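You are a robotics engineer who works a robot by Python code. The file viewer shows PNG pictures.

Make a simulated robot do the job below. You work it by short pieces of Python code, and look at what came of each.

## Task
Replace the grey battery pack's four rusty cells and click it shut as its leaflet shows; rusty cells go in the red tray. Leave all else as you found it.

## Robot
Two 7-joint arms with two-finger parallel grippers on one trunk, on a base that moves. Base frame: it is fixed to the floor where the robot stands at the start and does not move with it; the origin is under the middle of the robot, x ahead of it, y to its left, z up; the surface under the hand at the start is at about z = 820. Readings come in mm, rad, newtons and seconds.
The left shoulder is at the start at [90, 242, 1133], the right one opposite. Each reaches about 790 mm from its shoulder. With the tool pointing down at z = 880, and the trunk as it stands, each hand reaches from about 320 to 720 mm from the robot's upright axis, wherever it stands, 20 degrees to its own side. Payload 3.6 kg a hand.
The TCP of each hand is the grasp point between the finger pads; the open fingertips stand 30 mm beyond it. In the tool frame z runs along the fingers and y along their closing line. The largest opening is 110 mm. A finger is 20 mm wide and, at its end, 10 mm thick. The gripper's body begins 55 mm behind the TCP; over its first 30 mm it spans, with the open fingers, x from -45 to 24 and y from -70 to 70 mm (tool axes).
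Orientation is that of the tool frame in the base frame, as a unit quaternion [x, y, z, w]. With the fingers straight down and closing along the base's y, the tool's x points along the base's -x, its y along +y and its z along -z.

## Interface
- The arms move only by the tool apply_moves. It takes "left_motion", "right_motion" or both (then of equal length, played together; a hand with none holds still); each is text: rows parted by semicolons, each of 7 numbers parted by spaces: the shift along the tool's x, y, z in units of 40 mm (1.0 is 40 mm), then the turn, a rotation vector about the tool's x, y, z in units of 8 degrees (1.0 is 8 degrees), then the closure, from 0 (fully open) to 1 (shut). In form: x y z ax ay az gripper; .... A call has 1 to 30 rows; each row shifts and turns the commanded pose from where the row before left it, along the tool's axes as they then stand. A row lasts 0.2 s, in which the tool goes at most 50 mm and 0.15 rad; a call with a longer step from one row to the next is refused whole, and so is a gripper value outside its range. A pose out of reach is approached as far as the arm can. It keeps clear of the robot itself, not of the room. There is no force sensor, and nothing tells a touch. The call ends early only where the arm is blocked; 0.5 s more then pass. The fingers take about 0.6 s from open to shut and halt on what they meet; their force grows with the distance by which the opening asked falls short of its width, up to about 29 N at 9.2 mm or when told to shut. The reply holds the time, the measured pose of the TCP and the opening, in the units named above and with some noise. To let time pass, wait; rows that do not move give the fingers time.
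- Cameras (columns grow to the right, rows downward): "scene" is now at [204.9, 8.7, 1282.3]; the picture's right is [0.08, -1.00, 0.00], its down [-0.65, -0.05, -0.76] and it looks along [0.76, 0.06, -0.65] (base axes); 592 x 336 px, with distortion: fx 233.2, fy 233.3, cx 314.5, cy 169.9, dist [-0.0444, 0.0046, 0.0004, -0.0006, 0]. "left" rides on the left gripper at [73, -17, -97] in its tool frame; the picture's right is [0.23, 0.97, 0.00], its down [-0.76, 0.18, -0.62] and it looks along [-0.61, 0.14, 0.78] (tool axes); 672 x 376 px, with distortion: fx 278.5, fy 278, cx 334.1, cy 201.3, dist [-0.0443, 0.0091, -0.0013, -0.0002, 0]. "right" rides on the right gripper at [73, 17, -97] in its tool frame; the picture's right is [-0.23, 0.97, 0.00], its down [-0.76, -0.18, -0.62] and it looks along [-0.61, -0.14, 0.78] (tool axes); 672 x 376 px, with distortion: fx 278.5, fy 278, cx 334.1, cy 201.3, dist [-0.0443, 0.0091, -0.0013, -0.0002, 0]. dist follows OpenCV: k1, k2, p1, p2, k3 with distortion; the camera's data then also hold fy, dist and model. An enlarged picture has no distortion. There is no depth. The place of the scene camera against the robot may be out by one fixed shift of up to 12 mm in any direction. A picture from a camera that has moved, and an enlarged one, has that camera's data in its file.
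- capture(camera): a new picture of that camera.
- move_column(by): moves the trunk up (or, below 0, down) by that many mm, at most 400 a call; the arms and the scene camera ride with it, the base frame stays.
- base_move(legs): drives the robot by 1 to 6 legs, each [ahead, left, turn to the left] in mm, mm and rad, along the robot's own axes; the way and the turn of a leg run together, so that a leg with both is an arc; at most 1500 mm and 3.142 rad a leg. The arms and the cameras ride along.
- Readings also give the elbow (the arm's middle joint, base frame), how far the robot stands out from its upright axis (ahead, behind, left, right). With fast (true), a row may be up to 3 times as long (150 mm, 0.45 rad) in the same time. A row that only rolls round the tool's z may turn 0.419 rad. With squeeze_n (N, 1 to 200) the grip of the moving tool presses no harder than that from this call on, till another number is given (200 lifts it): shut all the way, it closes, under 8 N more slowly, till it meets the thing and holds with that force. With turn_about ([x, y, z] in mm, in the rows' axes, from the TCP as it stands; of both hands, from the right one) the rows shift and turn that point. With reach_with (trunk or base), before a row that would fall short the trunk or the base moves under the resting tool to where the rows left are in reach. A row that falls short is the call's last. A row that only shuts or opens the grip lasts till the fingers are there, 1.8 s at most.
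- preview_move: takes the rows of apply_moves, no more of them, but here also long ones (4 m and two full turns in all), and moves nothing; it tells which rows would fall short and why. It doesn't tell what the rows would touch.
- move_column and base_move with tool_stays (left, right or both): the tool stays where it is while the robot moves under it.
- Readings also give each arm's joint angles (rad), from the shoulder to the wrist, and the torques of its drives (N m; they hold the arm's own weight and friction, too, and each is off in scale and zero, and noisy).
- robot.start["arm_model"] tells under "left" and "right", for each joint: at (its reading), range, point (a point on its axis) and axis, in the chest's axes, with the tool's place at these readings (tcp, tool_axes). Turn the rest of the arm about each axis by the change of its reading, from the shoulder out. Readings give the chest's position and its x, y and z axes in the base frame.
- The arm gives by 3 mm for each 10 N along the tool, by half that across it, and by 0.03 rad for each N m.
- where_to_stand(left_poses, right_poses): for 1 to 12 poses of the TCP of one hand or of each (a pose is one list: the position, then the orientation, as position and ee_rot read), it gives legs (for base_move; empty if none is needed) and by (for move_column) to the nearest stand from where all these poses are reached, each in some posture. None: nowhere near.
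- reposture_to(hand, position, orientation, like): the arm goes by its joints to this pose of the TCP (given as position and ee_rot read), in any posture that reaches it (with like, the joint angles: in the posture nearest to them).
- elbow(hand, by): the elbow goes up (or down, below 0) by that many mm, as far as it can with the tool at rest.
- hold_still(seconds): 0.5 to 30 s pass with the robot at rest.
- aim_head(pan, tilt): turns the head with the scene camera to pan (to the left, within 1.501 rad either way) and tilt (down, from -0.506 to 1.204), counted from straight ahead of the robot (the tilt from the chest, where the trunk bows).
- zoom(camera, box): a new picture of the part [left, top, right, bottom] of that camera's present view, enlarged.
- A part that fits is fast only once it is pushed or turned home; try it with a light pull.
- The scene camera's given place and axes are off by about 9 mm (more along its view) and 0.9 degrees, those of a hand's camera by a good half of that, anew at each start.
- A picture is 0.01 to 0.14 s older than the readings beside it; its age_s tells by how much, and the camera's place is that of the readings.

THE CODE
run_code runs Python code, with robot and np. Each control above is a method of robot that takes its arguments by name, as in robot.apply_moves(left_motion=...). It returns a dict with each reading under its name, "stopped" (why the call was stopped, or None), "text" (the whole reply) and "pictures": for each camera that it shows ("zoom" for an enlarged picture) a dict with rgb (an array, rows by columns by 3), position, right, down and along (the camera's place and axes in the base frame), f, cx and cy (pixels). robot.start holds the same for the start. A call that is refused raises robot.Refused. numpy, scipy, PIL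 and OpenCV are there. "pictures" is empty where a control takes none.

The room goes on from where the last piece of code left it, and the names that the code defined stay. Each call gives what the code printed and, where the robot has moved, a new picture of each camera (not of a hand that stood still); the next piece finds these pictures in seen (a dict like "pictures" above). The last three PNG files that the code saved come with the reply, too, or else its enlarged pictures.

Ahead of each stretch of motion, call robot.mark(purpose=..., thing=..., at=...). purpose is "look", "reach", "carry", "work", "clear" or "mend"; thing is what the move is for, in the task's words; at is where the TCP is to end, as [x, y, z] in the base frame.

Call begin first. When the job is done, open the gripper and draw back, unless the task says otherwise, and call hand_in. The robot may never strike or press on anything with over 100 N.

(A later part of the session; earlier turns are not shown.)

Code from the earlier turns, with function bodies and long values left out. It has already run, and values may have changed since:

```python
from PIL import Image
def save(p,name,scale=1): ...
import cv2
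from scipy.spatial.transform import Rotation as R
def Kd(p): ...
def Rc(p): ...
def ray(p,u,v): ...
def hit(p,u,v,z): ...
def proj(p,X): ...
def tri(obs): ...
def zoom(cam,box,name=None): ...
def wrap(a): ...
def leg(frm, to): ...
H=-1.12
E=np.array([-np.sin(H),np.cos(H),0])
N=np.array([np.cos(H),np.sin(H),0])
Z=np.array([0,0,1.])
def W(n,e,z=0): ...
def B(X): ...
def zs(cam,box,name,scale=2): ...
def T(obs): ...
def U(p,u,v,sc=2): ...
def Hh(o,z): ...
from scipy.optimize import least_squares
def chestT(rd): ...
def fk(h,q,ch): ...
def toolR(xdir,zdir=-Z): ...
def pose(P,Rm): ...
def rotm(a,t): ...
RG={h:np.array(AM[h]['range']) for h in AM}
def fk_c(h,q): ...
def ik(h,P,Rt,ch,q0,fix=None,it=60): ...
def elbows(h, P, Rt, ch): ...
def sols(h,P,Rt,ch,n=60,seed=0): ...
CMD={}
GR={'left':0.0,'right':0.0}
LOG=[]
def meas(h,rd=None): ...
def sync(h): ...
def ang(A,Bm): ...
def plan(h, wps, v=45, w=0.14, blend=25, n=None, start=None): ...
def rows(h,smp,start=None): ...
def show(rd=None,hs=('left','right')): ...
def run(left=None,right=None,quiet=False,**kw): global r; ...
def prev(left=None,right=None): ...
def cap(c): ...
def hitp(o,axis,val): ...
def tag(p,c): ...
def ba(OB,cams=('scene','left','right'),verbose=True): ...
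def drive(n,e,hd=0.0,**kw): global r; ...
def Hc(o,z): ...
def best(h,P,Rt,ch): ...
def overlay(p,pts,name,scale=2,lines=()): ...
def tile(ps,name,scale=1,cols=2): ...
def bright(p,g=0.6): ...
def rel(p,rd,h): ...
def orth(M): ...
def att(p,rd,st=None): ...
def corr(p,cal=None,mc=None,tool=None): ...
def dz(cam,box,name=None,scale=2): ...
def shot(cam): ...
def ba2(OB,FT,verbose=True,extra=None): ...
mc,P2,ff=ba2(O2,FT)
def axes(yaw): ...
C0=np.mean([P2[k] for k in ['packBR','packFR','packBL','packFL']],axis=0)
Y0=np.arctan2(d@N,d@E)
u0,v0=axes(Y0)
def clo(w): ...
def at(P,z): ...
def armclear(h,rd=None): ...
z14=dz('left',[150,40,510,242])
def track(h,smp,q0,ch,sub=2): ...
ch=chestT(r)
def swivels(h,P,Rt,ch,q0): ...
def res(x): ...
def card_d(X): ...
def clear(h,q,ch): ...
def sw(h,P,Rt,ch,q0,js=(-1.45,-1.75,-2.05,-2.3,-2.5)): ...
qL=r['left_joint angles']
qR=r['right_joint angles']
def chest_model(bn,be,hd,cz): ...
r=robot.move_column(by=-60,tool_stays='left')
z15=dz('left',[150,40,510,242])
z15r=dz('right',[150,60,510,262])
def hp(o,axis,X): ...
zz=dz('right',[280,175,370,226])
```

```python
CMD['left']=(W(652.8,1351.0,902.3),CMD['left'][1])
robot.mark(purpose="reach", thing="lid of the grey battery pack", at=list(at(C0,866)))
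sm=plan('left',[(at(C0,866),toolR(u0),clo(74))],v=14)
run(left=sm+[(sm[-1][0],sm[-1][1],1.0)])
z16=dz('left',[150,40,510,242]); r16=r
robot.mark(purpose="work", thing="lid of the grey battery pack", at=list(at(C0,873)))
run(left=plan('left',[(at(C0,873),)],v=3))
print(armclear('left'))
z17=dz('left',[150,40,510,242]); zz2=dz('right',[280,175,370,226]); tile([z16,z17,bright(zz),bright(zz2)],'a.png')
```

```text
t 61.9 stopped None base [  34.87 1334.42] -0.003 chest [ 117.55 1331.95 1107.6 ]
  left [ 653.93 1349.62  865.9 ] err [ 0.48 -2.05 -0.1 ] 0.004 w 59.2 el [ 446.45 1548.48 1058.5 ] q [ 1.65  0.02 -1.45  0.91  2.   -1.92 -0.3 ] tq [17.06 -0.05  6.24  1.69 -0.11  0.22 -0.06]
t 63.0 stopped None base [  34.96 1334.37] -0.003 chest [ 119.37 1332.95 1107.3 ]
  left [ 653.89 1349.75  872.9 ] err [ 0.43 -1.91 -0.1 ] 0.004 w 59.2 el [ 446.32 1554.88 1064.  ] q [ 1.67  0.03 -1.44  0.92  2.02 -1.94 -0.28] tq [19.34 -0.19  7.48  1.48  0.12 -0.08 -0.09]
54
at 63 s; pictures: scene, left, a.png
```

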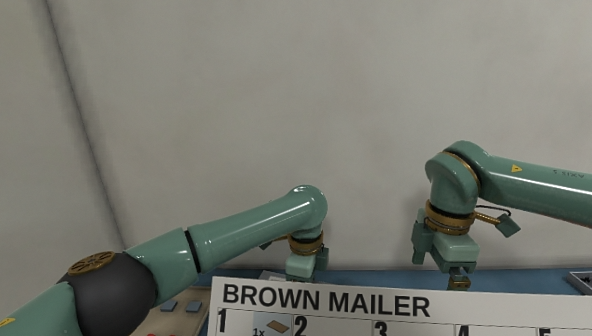

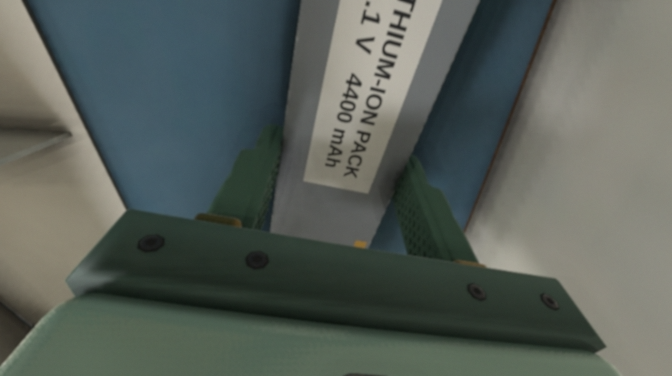

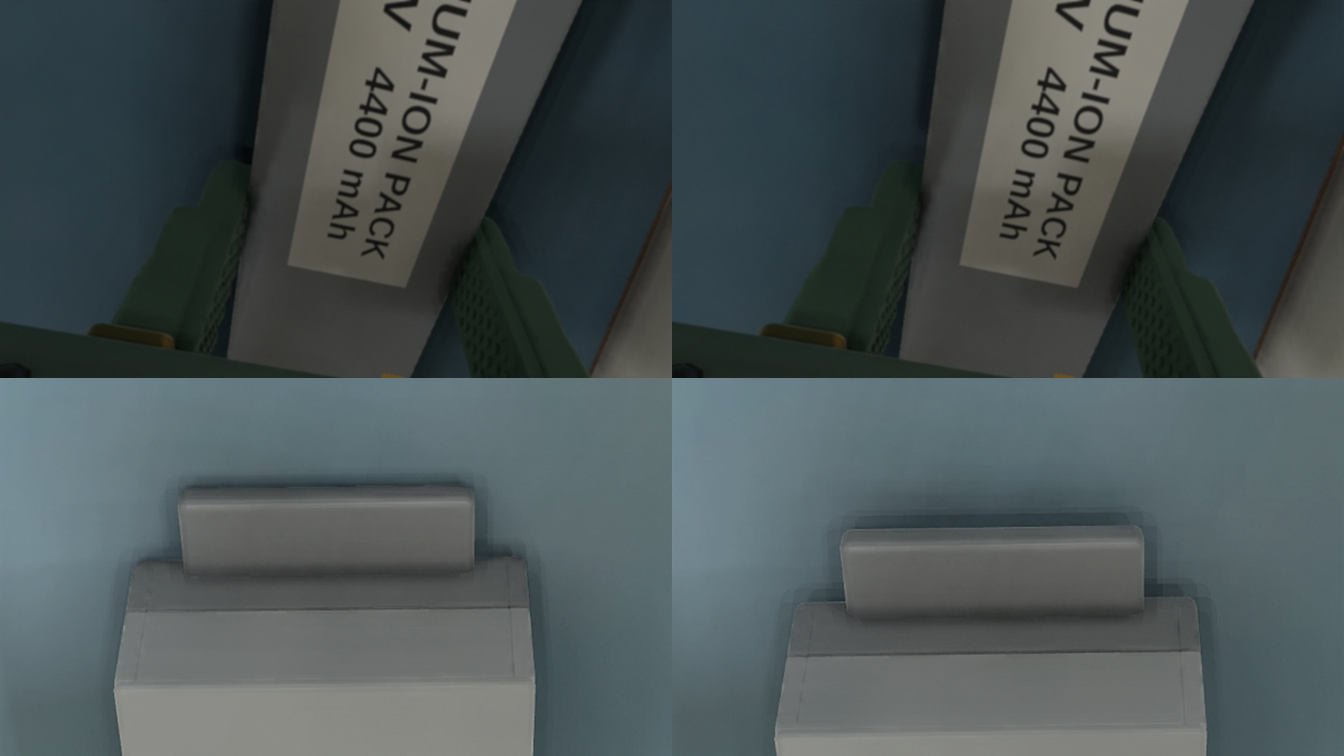

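```python
def chest_model(bn,be,hd,cz):
    x=np.interp(cz,[1000,1107.7,1137,1169.8,1418],[125,82.5,71,61.3,8]); bow=np.interp(cz,[1000,1107.7,1137,1169.8,1418],[.35,.230,.1978,.1662,.0195])
    Rz=rotm(Z,H+hd); return Rz@rotm(np.array([0,1.,0]),bow), W(bn,be,cz)+Rz@np.array([x,0,0])
def tilt(h,deg,u=E):
    # fingers lean inward: the wrist lies toward the hand's own side
    x=u if h=='left' else -u; a=np.radians(deg); return toolR(x,-np.cos(a)*Z-np.sin(a)*x)
def one(h,P,Rt,ch,j3=-2.4):
    q=np.array(qL if h=='left' else qR,float); q[2]=j3; q[3]=1.2
    q,ok=ik(h,P,Rt,ch,q,fix=2); c,el=clear(h,q,ch)
    return '%3d'%c if ok and q[1]>-0.38 and q[3]>0.3 else ' --'
c=1325
for pn in [570,595,620]:
  for be in [1270,1335,1390]:
    for cz in [1050,1108]:
        c2=chest_model(35,be,0,cz); s=f'n{pn} base{be} cz{cz}  R tab '+one('right',W(pn,c-125,850),tilt('right',0),c2)+' cells'
        for de in [-74,0,74]: s+=one('right',W(pn-16,c+de,858),tilt('right',0),c2)+'/'+one('right',W(pn+16,c+de,858),tilt('right',0),c2)+' '
        s+=' t20 '+one('right',W(pn+16,c+74-10,856),tilt('right',20),c2)+'   L cells'
        for de in [-74,0,74]: s+=one('left',W(pn-16,c+de,858),tilt('left',0),c2)+'/'+one('left',W(pn+16,c+de,858),tilt('left',0),c2)+' '
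        print(s)
```

```text
n570 base1270 cz1050  R tab  43 cells 36/ 48  26/ 35  --/ --  t20  30   L cells 25/ 34  24/ 36  24/ 44 
n570 base1270 cz1108  R tab  46 cells 39/ 50  29/ 35  --/ --  t20  28   L cells 28/ 36  27/ 39  26/ 45 
n570 base1335 cz1050  R tab  37 cells 36/ 48  31/ 44  21/ 30  t20  39   L cells 17/ 21  22/ 32  27/ 47 
n570 base1335 cz1108  R tab  41 cells 39/ 51  34/ 46  24/ 30  t20  40   L cells 19/ 19  25/ 34  28/ 48 
n570 base1390 cz1050  R tab  24 cells 30/ 41  32/ 45  26/ 39  t20  40   L cells --/ --  16/ 23  26/ 47 
n570 base1390 cz1108  R tab  32 cells 34/ 47  35/ 48  29/ 40  t20  42   L cells --/ --  19/ 23  28/ 47 
n595 base1270 cz1050  R tab  46 cells 46/ 39  34/ 24  --/ --  t20  16   L cells 33/ 35  34/ 39  40/ 57 
n595 base1270 cz1108  R tab  52 cells 49/ 50  35/ 27  --/ --  t20  18   L cells 35/ 34  37/ 42  41/ 57 
n595 base1335 cz1050  R tab  43 cells 46/ 44  42/ 39  29/ 22  t20  31   L cells 21/ 15  31/ 35  43/ 61 
n595 base1335 cz1108  R tab  48 cells 49/ 55  44/ 47  30/ 23  t20  40   L cells 20/  8  33/ 34  44/ 60 
n595 base1390 cz1050  R tab  31 cells 40/ 45  43/ 45  37/ 38  t20  37   L cells --/ --  22/ 24  42/ 60 
n595 base1390 cz1108  R tab  39 cells 45/ 52  46/ 52  39/ 41  t20  45   L cells --/ --  23/ 20  43/ 59 
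n620 base1270 cz1050  R tab  33 cells 43/ 22  29/  2  --/ --  t20  -5   L cells 35/ 22  39/ 41  54/ 65 
n620 base1270 cz1108  R tab  46 cells 52/ 33  33/  2  --/ --  t20  -6   L cells 35/ 25  41/ 41  54/ 63 
n620 base1335 cz1050  R tab  35 cells 48/ 31  43/ 22  28/ -1  t20  14   L cells 17/ -2  34/ 34  57/ 69 
n620 base1335 cz1108  R tab  51 cells 55/ 45  48/ 31  26/  0  t20  22   L cells 13/ --  35/ 29  57/ 66 
n620 base1390 cz1050  R tab  35 cells 45/ 34  49/ 31  41/ 20  t20  23   L cells --/ --  24/ 21  57/ 69 
n620 base1390 cz1108  R tab  44 cells 51/ 51  51/ 44  41/ 25  t20  35   L cells --/ --  21/  6  56/ 64
at 63 s; pictures: none, as the robot has not moved
```

```python
def elbow_to(h,j3,go=True):
    global r
    ch=chestT(r); q0=np.array(r[h+'_joint angles']); P,Rm,pts,_=fk(h,q0,ch); q=q0.copy()
    for j in np.linspace(q0[2],j3,8):
        q[2]=j; q,ok=ik(h,P,Rm,ch,q,fix=2)
    by=fk(h,q,ch)[2][3][2]-pts[3][2]; print(h,'elbow by',round(by),q,clear(h,q,ch))
    if go:
        r=robot.elbow(hand=h,by=float(by)); LOG.append(r); show(hs=[h]); print('clear',armclear(h))
def check(h,smp,q0=None):
    ch=chestT(r); qs=track(h,smp,r[h+'_joint angles'] if q0 is None else q0,ch); cs=[clear(h,q,ch) for q in qs]
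    i=int(np.argmin([c[0] for c in cs]))
    print(h,'rows',len(smp),'min card gap',round(cs[i][0]),'at row',i,'max elbow e',round(max(c[1][1] for c in cs)),'end elbow',cs[-1][1],'end q',qs[-1],'min lim',round(float(min(np.minimum(q-RG[h][:,0],RG[h][:,1]-q).min() for q in qs)),2))
    return qs[-1]
C1=W(595,1325)
robot.mark(purpose="carry", thing="grey battery pack", at=list(at(C1,866)))
elbow_to('left',-2.35)
sm=plan('left',[(at(C0,875),),(at(C1,875),toolR(E)),(at(C1,865.7),)],v=12,w=0.06,blend=5)
check('left',sm); prev(left=sm)
```

```text
left elbow by 97 [ 2.06 -0.1  -2.35  0.92  2.71 -1.37 -0.65] (np.float64(48.07941415160494), array([ 441.45, 1521.52, 1159.1 ]))
t 64.6 stopped None base [  34.87 1334.42] -0.003 chest [ 118.49 1331.82 1107.3 ]
  left [ 654.87 1349.94  873.1 ] err [ 1.41 -1.72  0.1 ] 0.006 w 59.2 el [ 442.84 1522.9  1158.8 ] q [ 2.04 -0.09 -2.31  0.91  2.67 -1.39 -0.64] tq [19.18  1.7   5.79 -3.51 -0.02  0.07 -0.06]
clear 46
left rows 8 min card gap 40 at row 7 max elbow e 1526 end elbow [ 431.76 1518.85 1192.65] end q [ 2.17 -0.11 -2.38  1.24  2.64 -1.17 -0.3 ] min lim 0.19
every row is in reach
at 65 s; pictures: scene
```

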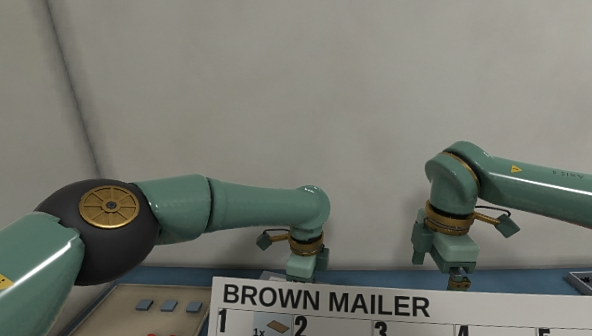

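```python
robot.mark(purpose="reach", thing="end tab of the grey battery pack", at=list(W(595,1199,853)))
elbow_to('right',-2.35)
smr=plan('right',[(W(595,1180,930),toolR(-E),clo(24)),(W(595,1192,892),None,clo(16))],v=16,blend=20)
check('right',smr); prev(left=sm,right=smr)
robot.mark(purpose="carry", thing="grey battery pack", at=list(at(C1,866)))
run(left=sm,right=smr); print(armclear('left'),armclear('right'))
z18=dz('right',[190,60,490,229],'a.png')
```

```text
right elbow by 100 [ 2.44  0.52 -2.35  1.62 -1.4   1.4   1.94] (np.float64(102.92015681466782), array([ 375.22,  953.43, 1251.29]))
t 66.1 stopped None base [  34.96 1334.37] -0.003 chest [ 119.48 1331.57 1106.2 ]
  right [ 591.38 1125.59  969.7 ] err [ 1.01  1.18 -1.4 ] 0.003 w 110.2 el [ 372.39  956.4  1255.5 ] q [ 2.45  0.51 -2.36  1.62 -1.38  1.39  1.93] tq [16.97 -2.08  6.21 -1.95 -0.13  0.17 -0.06]
clear 104
right rows 8 min card gap 65 at row 7 max elbow e 1005 end elbow [ 418.02 1005.22 1211.59] end q [ 2.25  0.34 -2.32  1.56 -1.41  1.23  2.14] min lim 0.21
every row is in reach
t 68.3 stopped None base [  34.87 1334.42] -0.003 chest [ 117.06 1332.07 1107.9 ]
  left [ 595.39 1325.3   864.7 ] err [ 0.39  0.3  -1.  ] 0.002 w 59.2 el [ 443.67 1542.05 1164.8 ] q [ 2.06 -0.01 -2.16  1.24  2.43 -1.33 -0.14] tq [16.29  1.38  6.88 -2.5   0.15 -0.05 -0.13]
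  right [ 592.94 1191.94  891.  ] err [-2.06 -0.06 -1.  ] 0.009 w 16.2 el [ 419.53  990.91 1193.9 ] q [ 2.17  0.4  -2.19  1.55 -1.57  1.34  2.15] tq [19.3  -0.72  6.29 -0.67 -0.11  0.11  0.01]
33 54
at 68 s; pictures: scene, right, left, a.png
```

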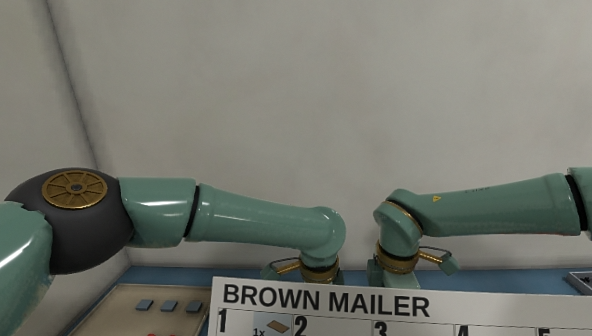

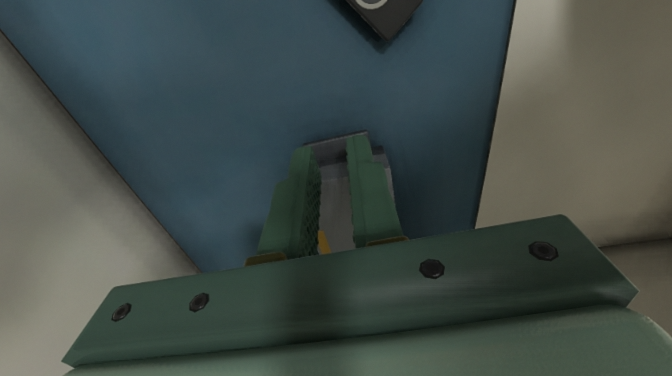

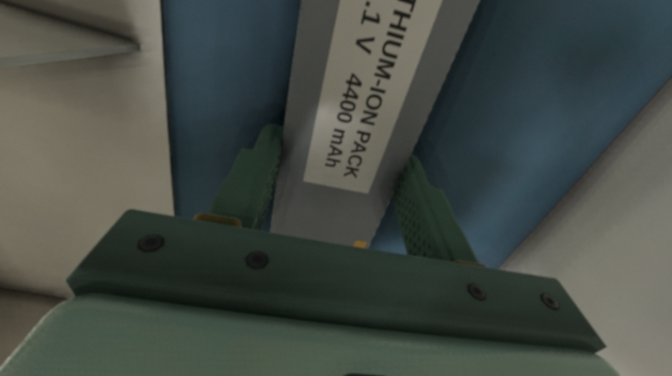

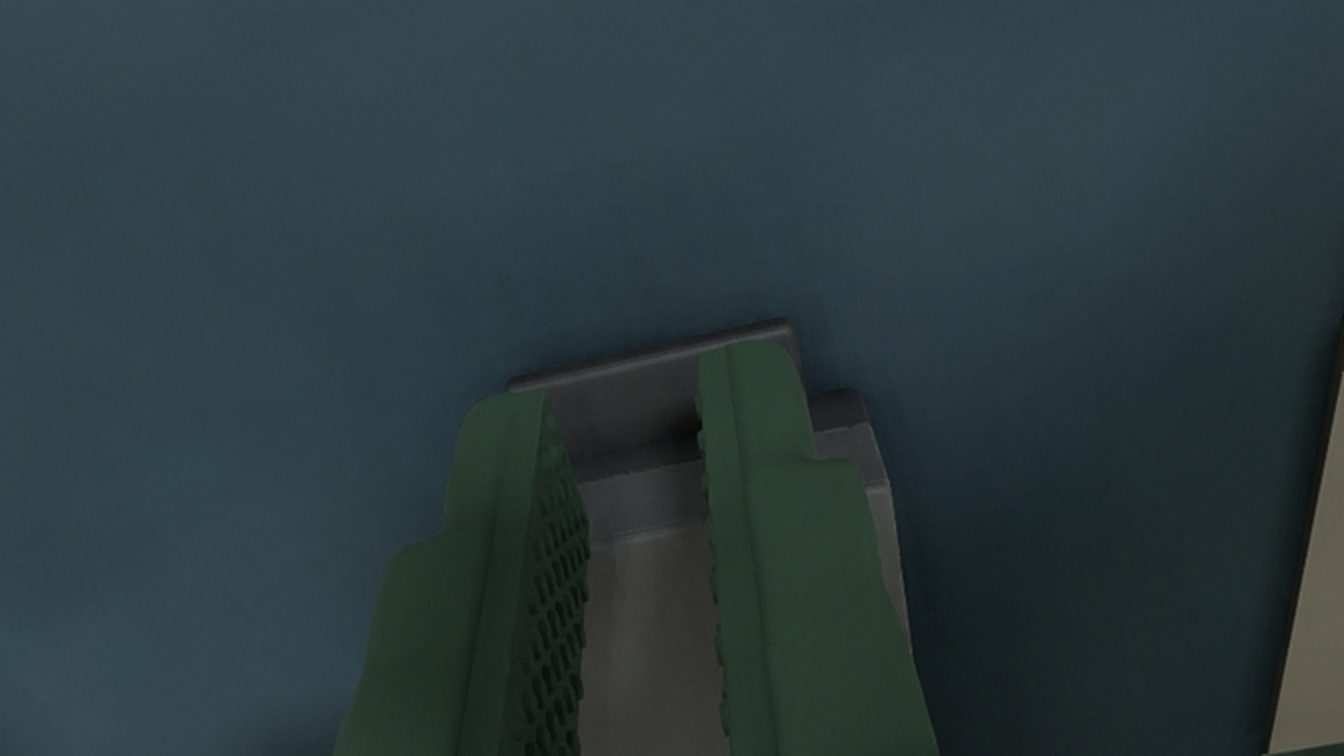

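```python
print('tab top edge',Hc(U(z18,513,390),823),Hc(U(z18,794,329),823))
print('lid top edge',Hc(U(z18,595,545),848.7),Hc(U(z18,888,487),848.7))
print('seam',Hc(U(z18,590,484),831.4),Hc(U(z18,866,422),831.4))
print('tab inner',Hc(U(z18,600,452),823), 'base bottom corner',Hc(U(z18,855,388),820))
print(B(meas('right')[0]),B(meas('right')[1][:,0]),B(meas('right')[1][:,2]))
```

```text
tab top edge [ 613.63 1198.9   823.  ] [ 571.44 1199.18  823.  ]
lid top edge [ 603.92 1212.1   848.7 ] [ 563.67 1212.37  848.7 ]
seam [ 605.17 1212.43  831.4 ] [ 563.86 1211.82  831.4 ]
tab inner [ 603.7  1212.07  823.  ] base bottom corner [ 563.81 1212.13  820.  ]
[ 592.94 1191.94  891.  ] [ 0. -1.  0.] [-0.01 -0.   -1.  ]
at 68 s; pictures: none, as the robot has not moved
```

```python
Pc=CMD['right'][0]+W(-0.3,8.7,0)
robot.mark(purpose="work", thing="end tab of the grey battery pack", at=list(at(Pc,853)))
smr=plan('right',[(at(Pc,884),),(at(Pc,856),)],v=12,blend=4)+[(at(Pc,z_),toolR(-E),GR['right']) for z_ in (852,848.5,846)]
check('right',smr)
run(right=smr); print(armclear('right'))
z19=dz('right',[190,60,490,229],'a.png')
```

```text
right rows 8 min card gap 31 at row 7 max elbow e 1002 end elbow [ 429.74 1001.66 1163.15] end q [ 2.07  0.36 -2.2   1.51 -1.6   1.26  2.21] min lim 0.36
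t 70.1 stopped None base [  34.96 1334.37] -0.003 chest [ 116.73 1333.01 1107.5 ]
  right [ 594.38 1202.02  854.8 ] err [-0.32  1.32  8.8 ] 0.006 w 16.2 el [ 426.5   998.65 1171.6 ] q [ 2.08  0.37 -2.2   1.52 -1.6   1.28  2.2 ] tq [ 6.59 -2.67  0.26  1.96  0.08  0.03  0.03]
34
at 70 s; pictures: scene, right, a.png
```

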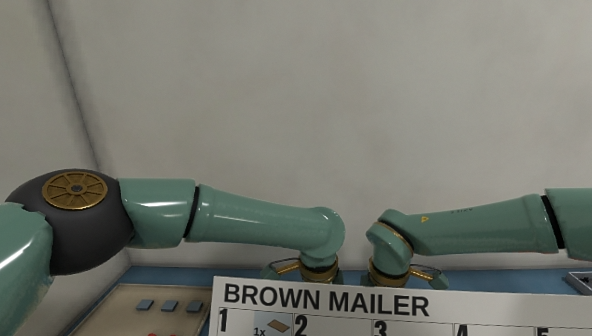

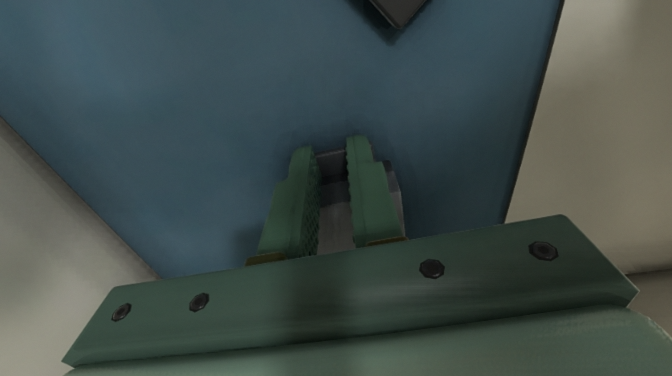

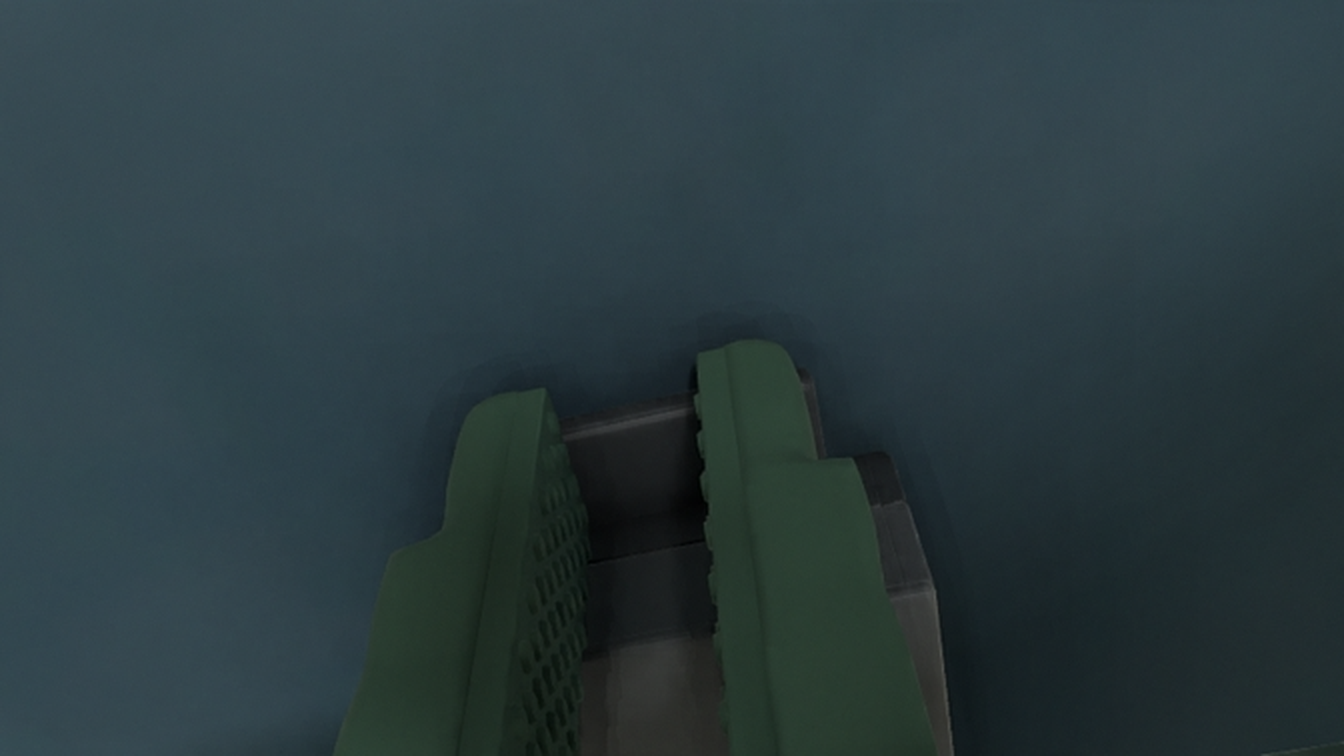

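```python
robot.mark(purpose="work", thing="lid of the grey battery pack", at=list(at(C1,873)))
run(left=plan('left',[(at(C1,873),)],v=2.5)); show(hs=['right'])
z20=dz('right',[190,60,490,229]); z20l=dz('left',[150,40,510,242]); tile([bright(z19),bright(z20),z17,z20l],'a.png')
```

```text
t 71.2 stopped None base [  34.87 1334.42] -0.003 chest [ 117.06 1331.85 1109.4 ]
  left [ 593.02 1325.45  869.6 ] err [-1.98  0.45 -3.4 ] 0.011 w 59.5 el [ 442.64 1545.44 1161.9 ] q [ 2.03 -0.   -2.11  1.23  2.39 -1.39 -0.09] tq [22.16  2.19 10.73 -3.55  0.24  0.13 -0.29]
t 71.2 stopped None base [  34.87 1334.42] -0.003 chest [ 117.06 1331.85 1109.4 ]
  right [ 594.38 1201.57  855.  ] err [-0.32  0.87  9.  ] 0.016 w 16.2 el [ 427.69  996.29 1169.8 ] q [ 2.08  0.38 -2.19  1.52 -1.6   1.27  2.2 ] tq [ 7.05 -2.37  0.55  2.4  -0.12 -0.07  0.08]
at 71 s; pictures: scene, left, a.png
```

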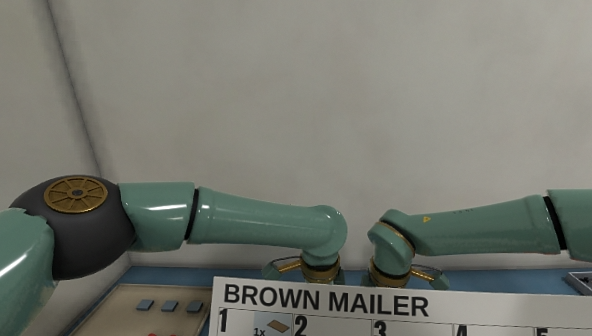

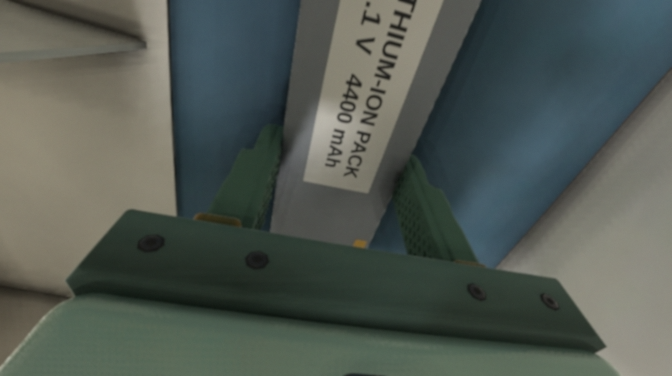

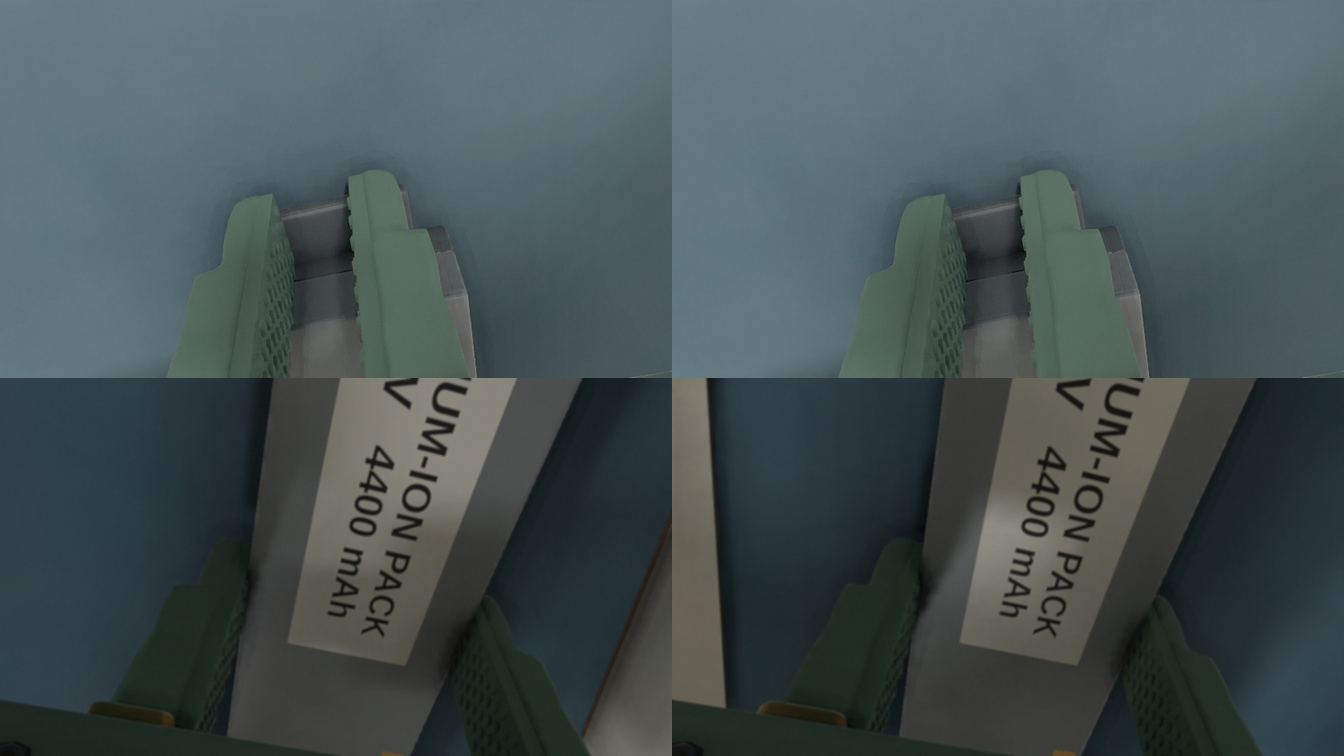

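```python
def pitched(C,z,a,yawu=E):
    Rp=rotm(np.cross(yawu,Z),-a); return (at(C,z-23)+Rp@(Z*23),Rp@toolR(yawu))
P_,R_=pitched(C1,877,0.05); print(B(P_),B(R_[:,0]))
robot.mark(purpose="work", thing="lid of the grey battery pack", at=list(P_))
run(left=plan('left',[(P_,R_)],v=2,w=0.025)); show(hs=['right']); print(B(meas('left')[1][:,0]))
z21=dz('right',[190,60,490,229]); z21l=dz('left',[150,40,510,242]); tile([bright(z20),bright(z21),z20l,z21l],'a.png')
```

```text
[ 595.   1326.15  876.97] [-0.    1.   -0.05]
t 72.3 stopped None base [  34.96 1334.37] -0.003 chest [ 116.66 1331.71 1109.6 ]
  left [ 592.92 1326.16  877.9 ] err [-2.08  0.01  0.93] 0.011 w 59.5 el [ 445.01 1562.73 1162.7 ] q [ 2.04  0.04 -2.08  1.27  2.38 -1.36 -0.11] tq [17.37  1.76  8.57 -1.16  0.35  0.13 -0.35]
t 72.3 stopped None base [  34.96 1334.37] -0.003 chest [ 116.66 1331.71 1109.6 ]
  right [ 594.38 1202.02  854.8 ] err [-0.32  1.32  8.8 ] 0.006 w 16.2 el [ 428.62 1000.73 1172.1 ] q [ 2.08  0.37 -2.2   1.52 -1.6   1.27  2.2 ] tq [ 7.18 -2.67  0.65  2.79  0.14 -0.3   0.05]
[-0.    1.   -0.04]
at 72 s; pictures: scene, left, a.png
```

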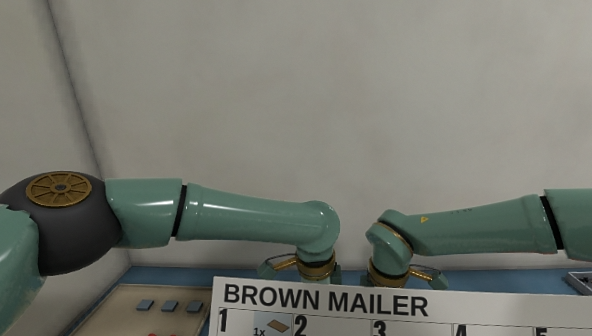

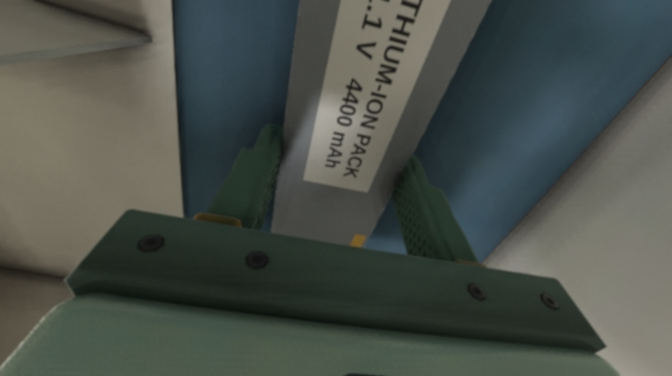

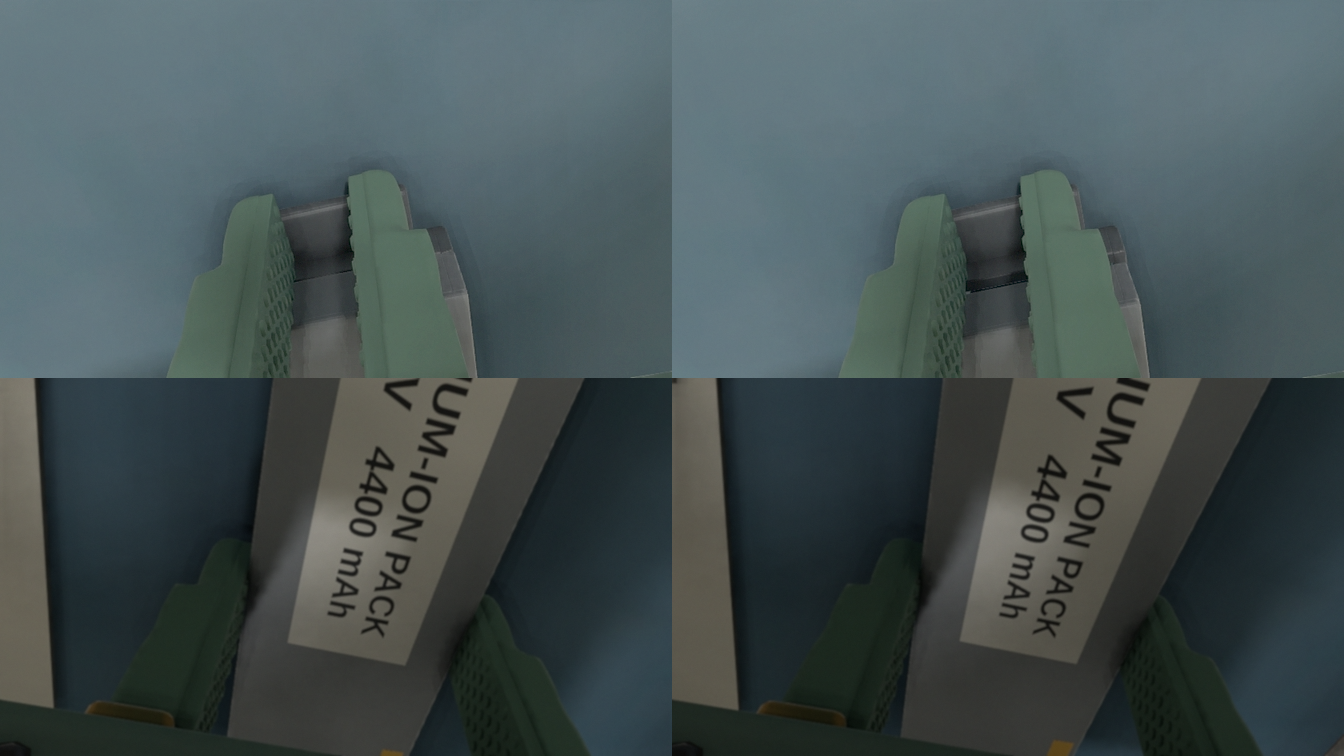

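```python
from scipy.ndimage import map_coordinates, gaussian_filter
def toolview(p): return corr(p,tool=(np.zeros(3),np.eye(3)))
def edgepts(q,img,A,Bp,rng_px,n=14):
    # subpixel edge points near the projected segment A-B (view q)
    ts=np.linspace(0.04,0.96,n); X=A+ts[:,None]*(Bp-A); uv=np.atleast_2d(proj(q,X)); d=np.atleast_2d(proj(q,X+(Bp-A)*1e-3))-uv
    d/=np.linalg.norm(d,axis=1)[:,None]; nn=np.c_[-d[:,1],d[:,0]]; s=np.arange(-rng_px,rng_px+.01,0.5); out=[]
    Hh_,Ww=img.shape[:2]
    for t,a,dd,m in zip(ts,uv,d,nn):
        if not(4<a[0]<Ww-4 and 4<a[1]<Hh_-4): continue
        pr=0
        for o in (-3,-1.5,0,1.5,3):
            c=a+dd*o+s[:,None]*m; pr=pr+np.stack([map_coordinates(img[...,k],[c[:,1],c[:,0]],order=1,mode='nearest') for k in range(3)],1)/5
        g=np.linalg.norm(np.gradient(pr,axis=0),axis=1)*2; i=int(np.argmax(g))
        if i in(0,len(s)-1) or g[i]<0.8: continue
        off=s[i]+0.25*(g[i-1]-g[i+1])/(g[i-1]-2*g[i]+g[i+1]-1e-9); out.append((t,a+m*off,m))
    return out
def fitpose(views,segs,P0,R0,sig=(3,3,3,.05,.05,.05),rngs=(14,7,4),pts=(),verbose=True):
    # views: list of (corrected view); segs: list of segments or dict view index -> list
    imgs=[gaussian_filter(np.asarray(q['rgb']).astype(float),(1,1,0)) for q in views]; x=np.zeros(6); sig=np.array(sig,float)
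    ps=lambda x:(P0+R0@x[:3],R0@R.from_rotvec(x[3:]).as_matrix())
    for rg in rngs:
        P,Rm=ps(x); D=[]
        for i,(q,img) in enumerate(zip(views,imgs)):
            Xs=[];uv=[];ms=[]
            for A,Bp in (segs[i] if isinstance(segs,dict) else segs):
                A=np.array(A,float);Bp=np.array(Bp,float)
                for t,a,m in edgepts(q,img,P+Rm@A,P+Rm@Bp,rg): Xs.append(A+t*(Bp-A));uv.append(a);ms.append(m)
            if Xs: D.append((q,np.array(Xs),np.array(uv),np.array(ms)))
        def res(y):
            P,Rm=ps(y*sig); o=[y]
            for q,Xs,uv,ms in D: o.append(((np.atleast_2d(proj(q,P+Xs@Rm.T))-uv)*ms).sum(1)/0.8)
            for q,Xm,u,v in pts: o.append((proj(q,P+Rm@np.array(Xm,float))-[u,v])/0.6)
            return np.concatenate(o)
        s=least_squares(res,x/sig,loss='cauchy'); x=s.x*sig
    if verbose: print('fit n',len(s.fun)-6,'med',round(float(np.median(np.abs(s.fun[6:]))*.8),2),'dx',x[:3],'deg',np.degrees(x[3:]))
    return ps(x)
def drawm(q,segs,P,Rm,name=None,scale=2,g=0.7):
    im=cv2.resize(bright(q,g),None,fx=scale,fy=scale,interpolation=cv2.INTER_CUBIC)
    for A,Bp in segs:
        X=P+(np.array(A)+np.linspace(0,1,8)[:,None]*(np.array(Bp,float)-A))@Rm.T
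        uv=(np.atleast_2d(proj(q,X))+0.5)*scale-0.5
        if np.abs(uv).max()<1e4: cv2.polylines(im,[np.round(uv*16).astype(np.int32)],False,(255,255,0),1,cv2.LINE_AA,4)
    if name: Image.fromarray(im).save(name)
    return im
def rect(x0,x1,y0,y1,z): return [((x0,y0,z),(x1,y0,z)),((x1,y0,z),(x1,y1,z)),((x1,y1,z),(x0,y1,z)),((x0,y1,z),(x0,y0,z))]
# pack frame: x = u (to the left), y = -v (toward the robot), z up; lid origin on its top face
def packR(yaw): u,v=axes(yaw); return np.array([u,-v,Z]).T
for k in ['labBR','labFR','labBL','labFL','gold','packBR','packFL']: print(k,packR(Y0).T@(P2[k]-C0))
for uv in [(756,602),(790,608),(751,716),(719,711)]: print(packR(Y0).T@(hit(corr(z15),*U(z15,*uv)[1:],849)-C0-W(0.9,0.25)))
```

```text
labBR [-10.4  -17.29   0.55]
labFR [-10.37  17.15   0.94]
labBL [ 89.94 -17.07   0.58]
labFL [89.94 17.12  0.61]
gold [-60.09 -24.26   0.18]
packBR [-113.71  -29.8    -0.15]
packFL [114.34  29.63  -1.  ]
[-45.63 -20.27   0.55]
[-45.56 -27.1    0.55]
[-75.5  -27.5    0.55]
[-75.61 -20.53   0.55]
at 72 s; pictures: none, as the robot has not moved
```

```python
LID=rect(-114,114,-29.7,29.7,0); LAB=rect(-10.4,89.9,-17.2,17.2,0.1); GOLD=rect(-75.5,-45.6,-27.5,-20.5,0.1)
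LIDH=[((-55,-29.7,0),(70,-29.7,0)),((-55,29.7,0),(70,29.7,0)),((-10.4,-17.2,.1),(70,-17.2,.1)),((-10.4,17.2,.1),(70,17.2,.1)),LAB[3],GOLD[1]]
Rin=np.diag([1.,-1,-1])
Pl0,Rl0=fitpose([toolview(z17)],LIDH,np.array([0,0,17.]),Rin,sig=(3,3,3,.1,.1,.1)); print(Pl0)
zl=dz('left',[130,0,600,264])
Pl,Rl=fitpose([toolview(zl)],LIDH,np.array([0,0,17.]),Rin@rotm(np.array([0,1.,0]),-0.1),sig=(3,3,3,.1,.1,.1)); print(Pl,Rl)
drawm(toolview(zl),LID+LAB+GOLD,Pl,Rl,'a.png')
P,Rm=meas('left')
for x in (-114,114): print(x,B(P+Rm@(Pl+Rl@[x,0,-17.5])),B(P+Rm@(Pl+Rl@[x,0,0])))
```

```text
fit n 64 med 0.38 dx [0.37 0.18 1.12] deg [ 0.14 -0.1   0.16]
[ 0.37 -0.18 15.88]
fit n 81 med 0.37 dx [-0.12  0.1   0.67] deg [ 0.7  -0.61 -0.05]
[-0.19 -0.1  16.34] [[ 0.99 -0.   -0.11]
 [ 0.   -1.    0.01]
 [-0.11 -0.01 -0.99]]
-114 [ 592.92 1212.86  835.99] [ 593.12 1211.62  853.45]
114 [ 592.36 1440.28  852.26] [ 592.56 1439.04  869.71]
at 72 s; pictures: a.png
```

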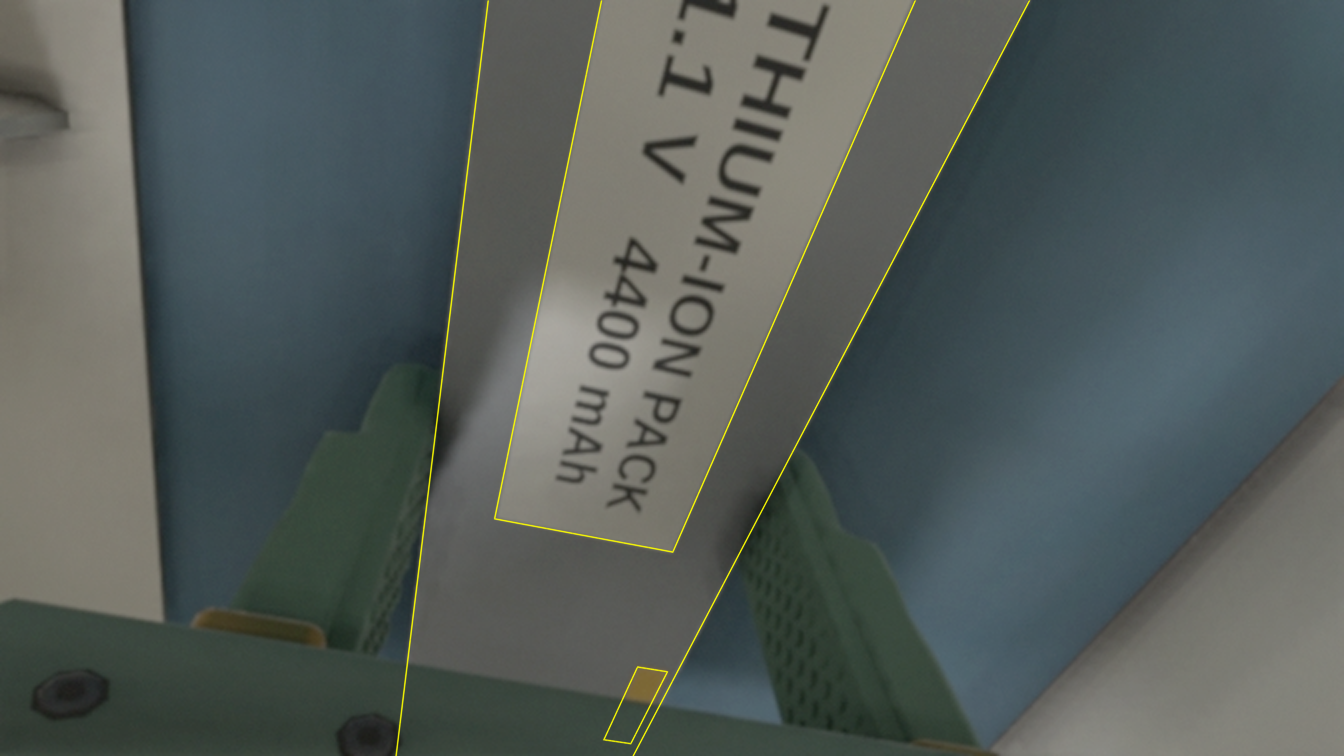

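```python
def lidtool(Ptop,yaw=0.0):
    Rt=packR(yaw)@Rl.T; return (np.array(Ptop,float)-Rt@Pl,Rt)
w1=lidtool(W(595,1326.5,873)); w2=lidtool(W(595,1328,888))
print(B(w1[0]),B(w2[0]))
robot.mark(purpose="carry", thing="lid of the grey battery pack", at=list(w2[0]))
run(left=plan('left',[w1,w2],v=6,w=0.03,blend=3)); show(hs=['right'])
z22=dz('right',[190,60,490,229]); z22l=dz('left',[130,0,600,264]); tile([bright(z22),bright(z22l)],'a.png')
```

```text
[ 594.9  1328.5   889.22] [ 594.9  1330.    904.22]
t 73.8 stopped None base [  34.91 1334.51] -0.003 chest [ 116.76 1330.77 1110.3 ]
  left [ 594.38 1327.34  907.4 ] err [-0.52 -2.65  3.18] 0.008 w 59.2 el [ 439.97 1582.39 1181.4 ] q [ 2.08  0.12 -2.03  1.34  2.38 -1.33 -0.12] tq [15.83  2.54  6.35 -1.7  -0.06 -0.57 -0.19]
t 73.8 stopped None base [  34.91 1334.51] -0.003 chest [ 116.76 1330.77 1110.3 ]
  right [ 594.25 1201.75  854.8 ] err [-0.45  1.05  8.8 ] 0.004 w 16.1 el [ 428.62 1000.73 1172.1 ] q [ 2.08  0.36 -2.2   1.52 -1.6   1.28  2.2 ] tq [ 7.39 -3.71  1.28  3.01  0.34 -0.38  0.06]
at 74 s; pictures: scene, left, a.png
```

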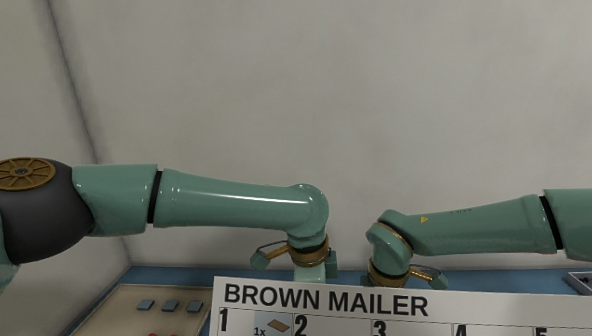

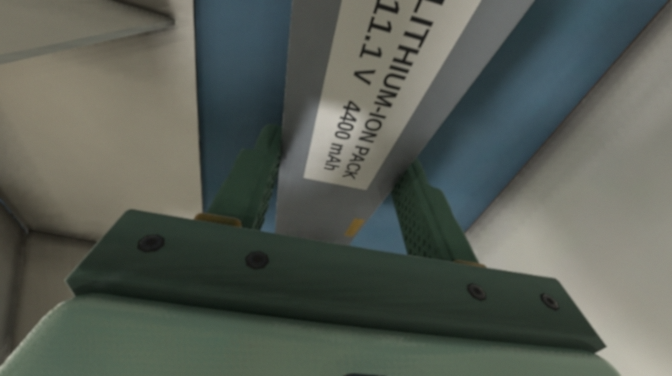

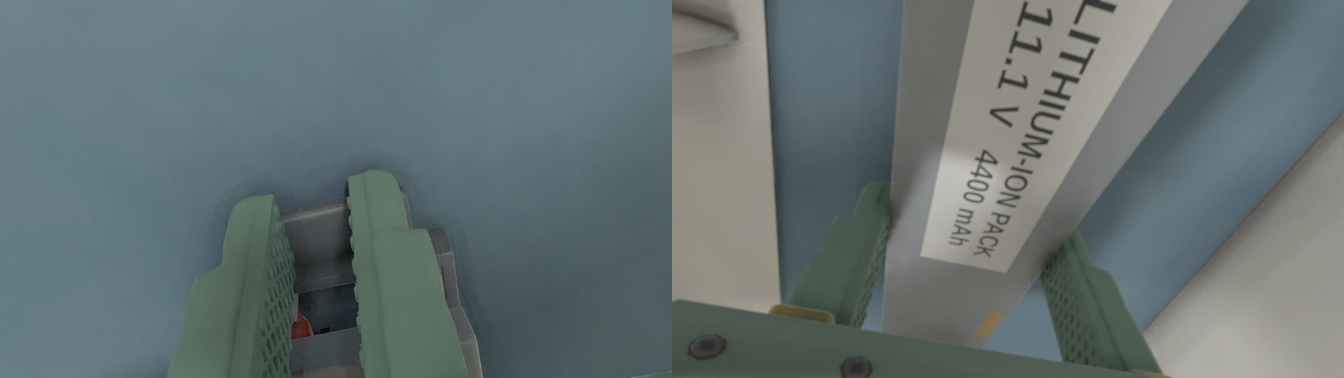

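```python
LIDH2=[((-55,-29.7,0),(70,-29.7,0)),((-55,29.7,0),(70,29.7,0)),((-10.4,-17.2,.1),(70,-17.2,.1)),((-10.4,17.2,.1),(70,17.2,.1)),LAB[3],GOLD[1],GOLD[3]]
q=toolview(z22l)
pts=[(q,(-10.4,17.2,0),921-672,256),(q,(-10.4,-17.2,0),1007-672,271),(q,(-60.5,-24,0),990-672,325)]
Pl,Rl=fitpose([q],LIDH2,np.array([-1,0,16.]),Rin@rotm(np.array([0,1.,0]),-0.28),sig=(3,3,3,.1,.1,.1),pts=pts,rngs=(14,10,7,4)); print(Pl,Rl)
drawm(q,LID+LAB+GOLD,Pl,Rl,'a.png')
P,Rm=meas('left')
for x in (-114,114): print(x,B(P+Rm@(Pl+Rl@[x,0,-17.5])),B(P+Rm@(Pl+Rl@[x,0,0])))
zz=dz('right',[270,130,430,250]); Image.fromarray(cv2.resize(bright(zz,0.55),None,fx=2,fy=2)).save('b.png')
```

```text
fit n 102 med 0.39 dx [-1.09  0.08 -0.82] deg [ 0.93 -6.15  0.23]
[-1.82 -0.08 17.09] [[ 0.93 -0.01 -0.38]
 [-0.   -1.    0.02]
 [-0.38 -0.01 -0.93]]
-114 [ 595.33 1218.28  843.47] [ 595.39 1213.63  860.34]
114 [ 593.62 1438.06  904.09] [ 593.67 1433.41  920.96]
at 74 s; pictures: a.png, b.png
```

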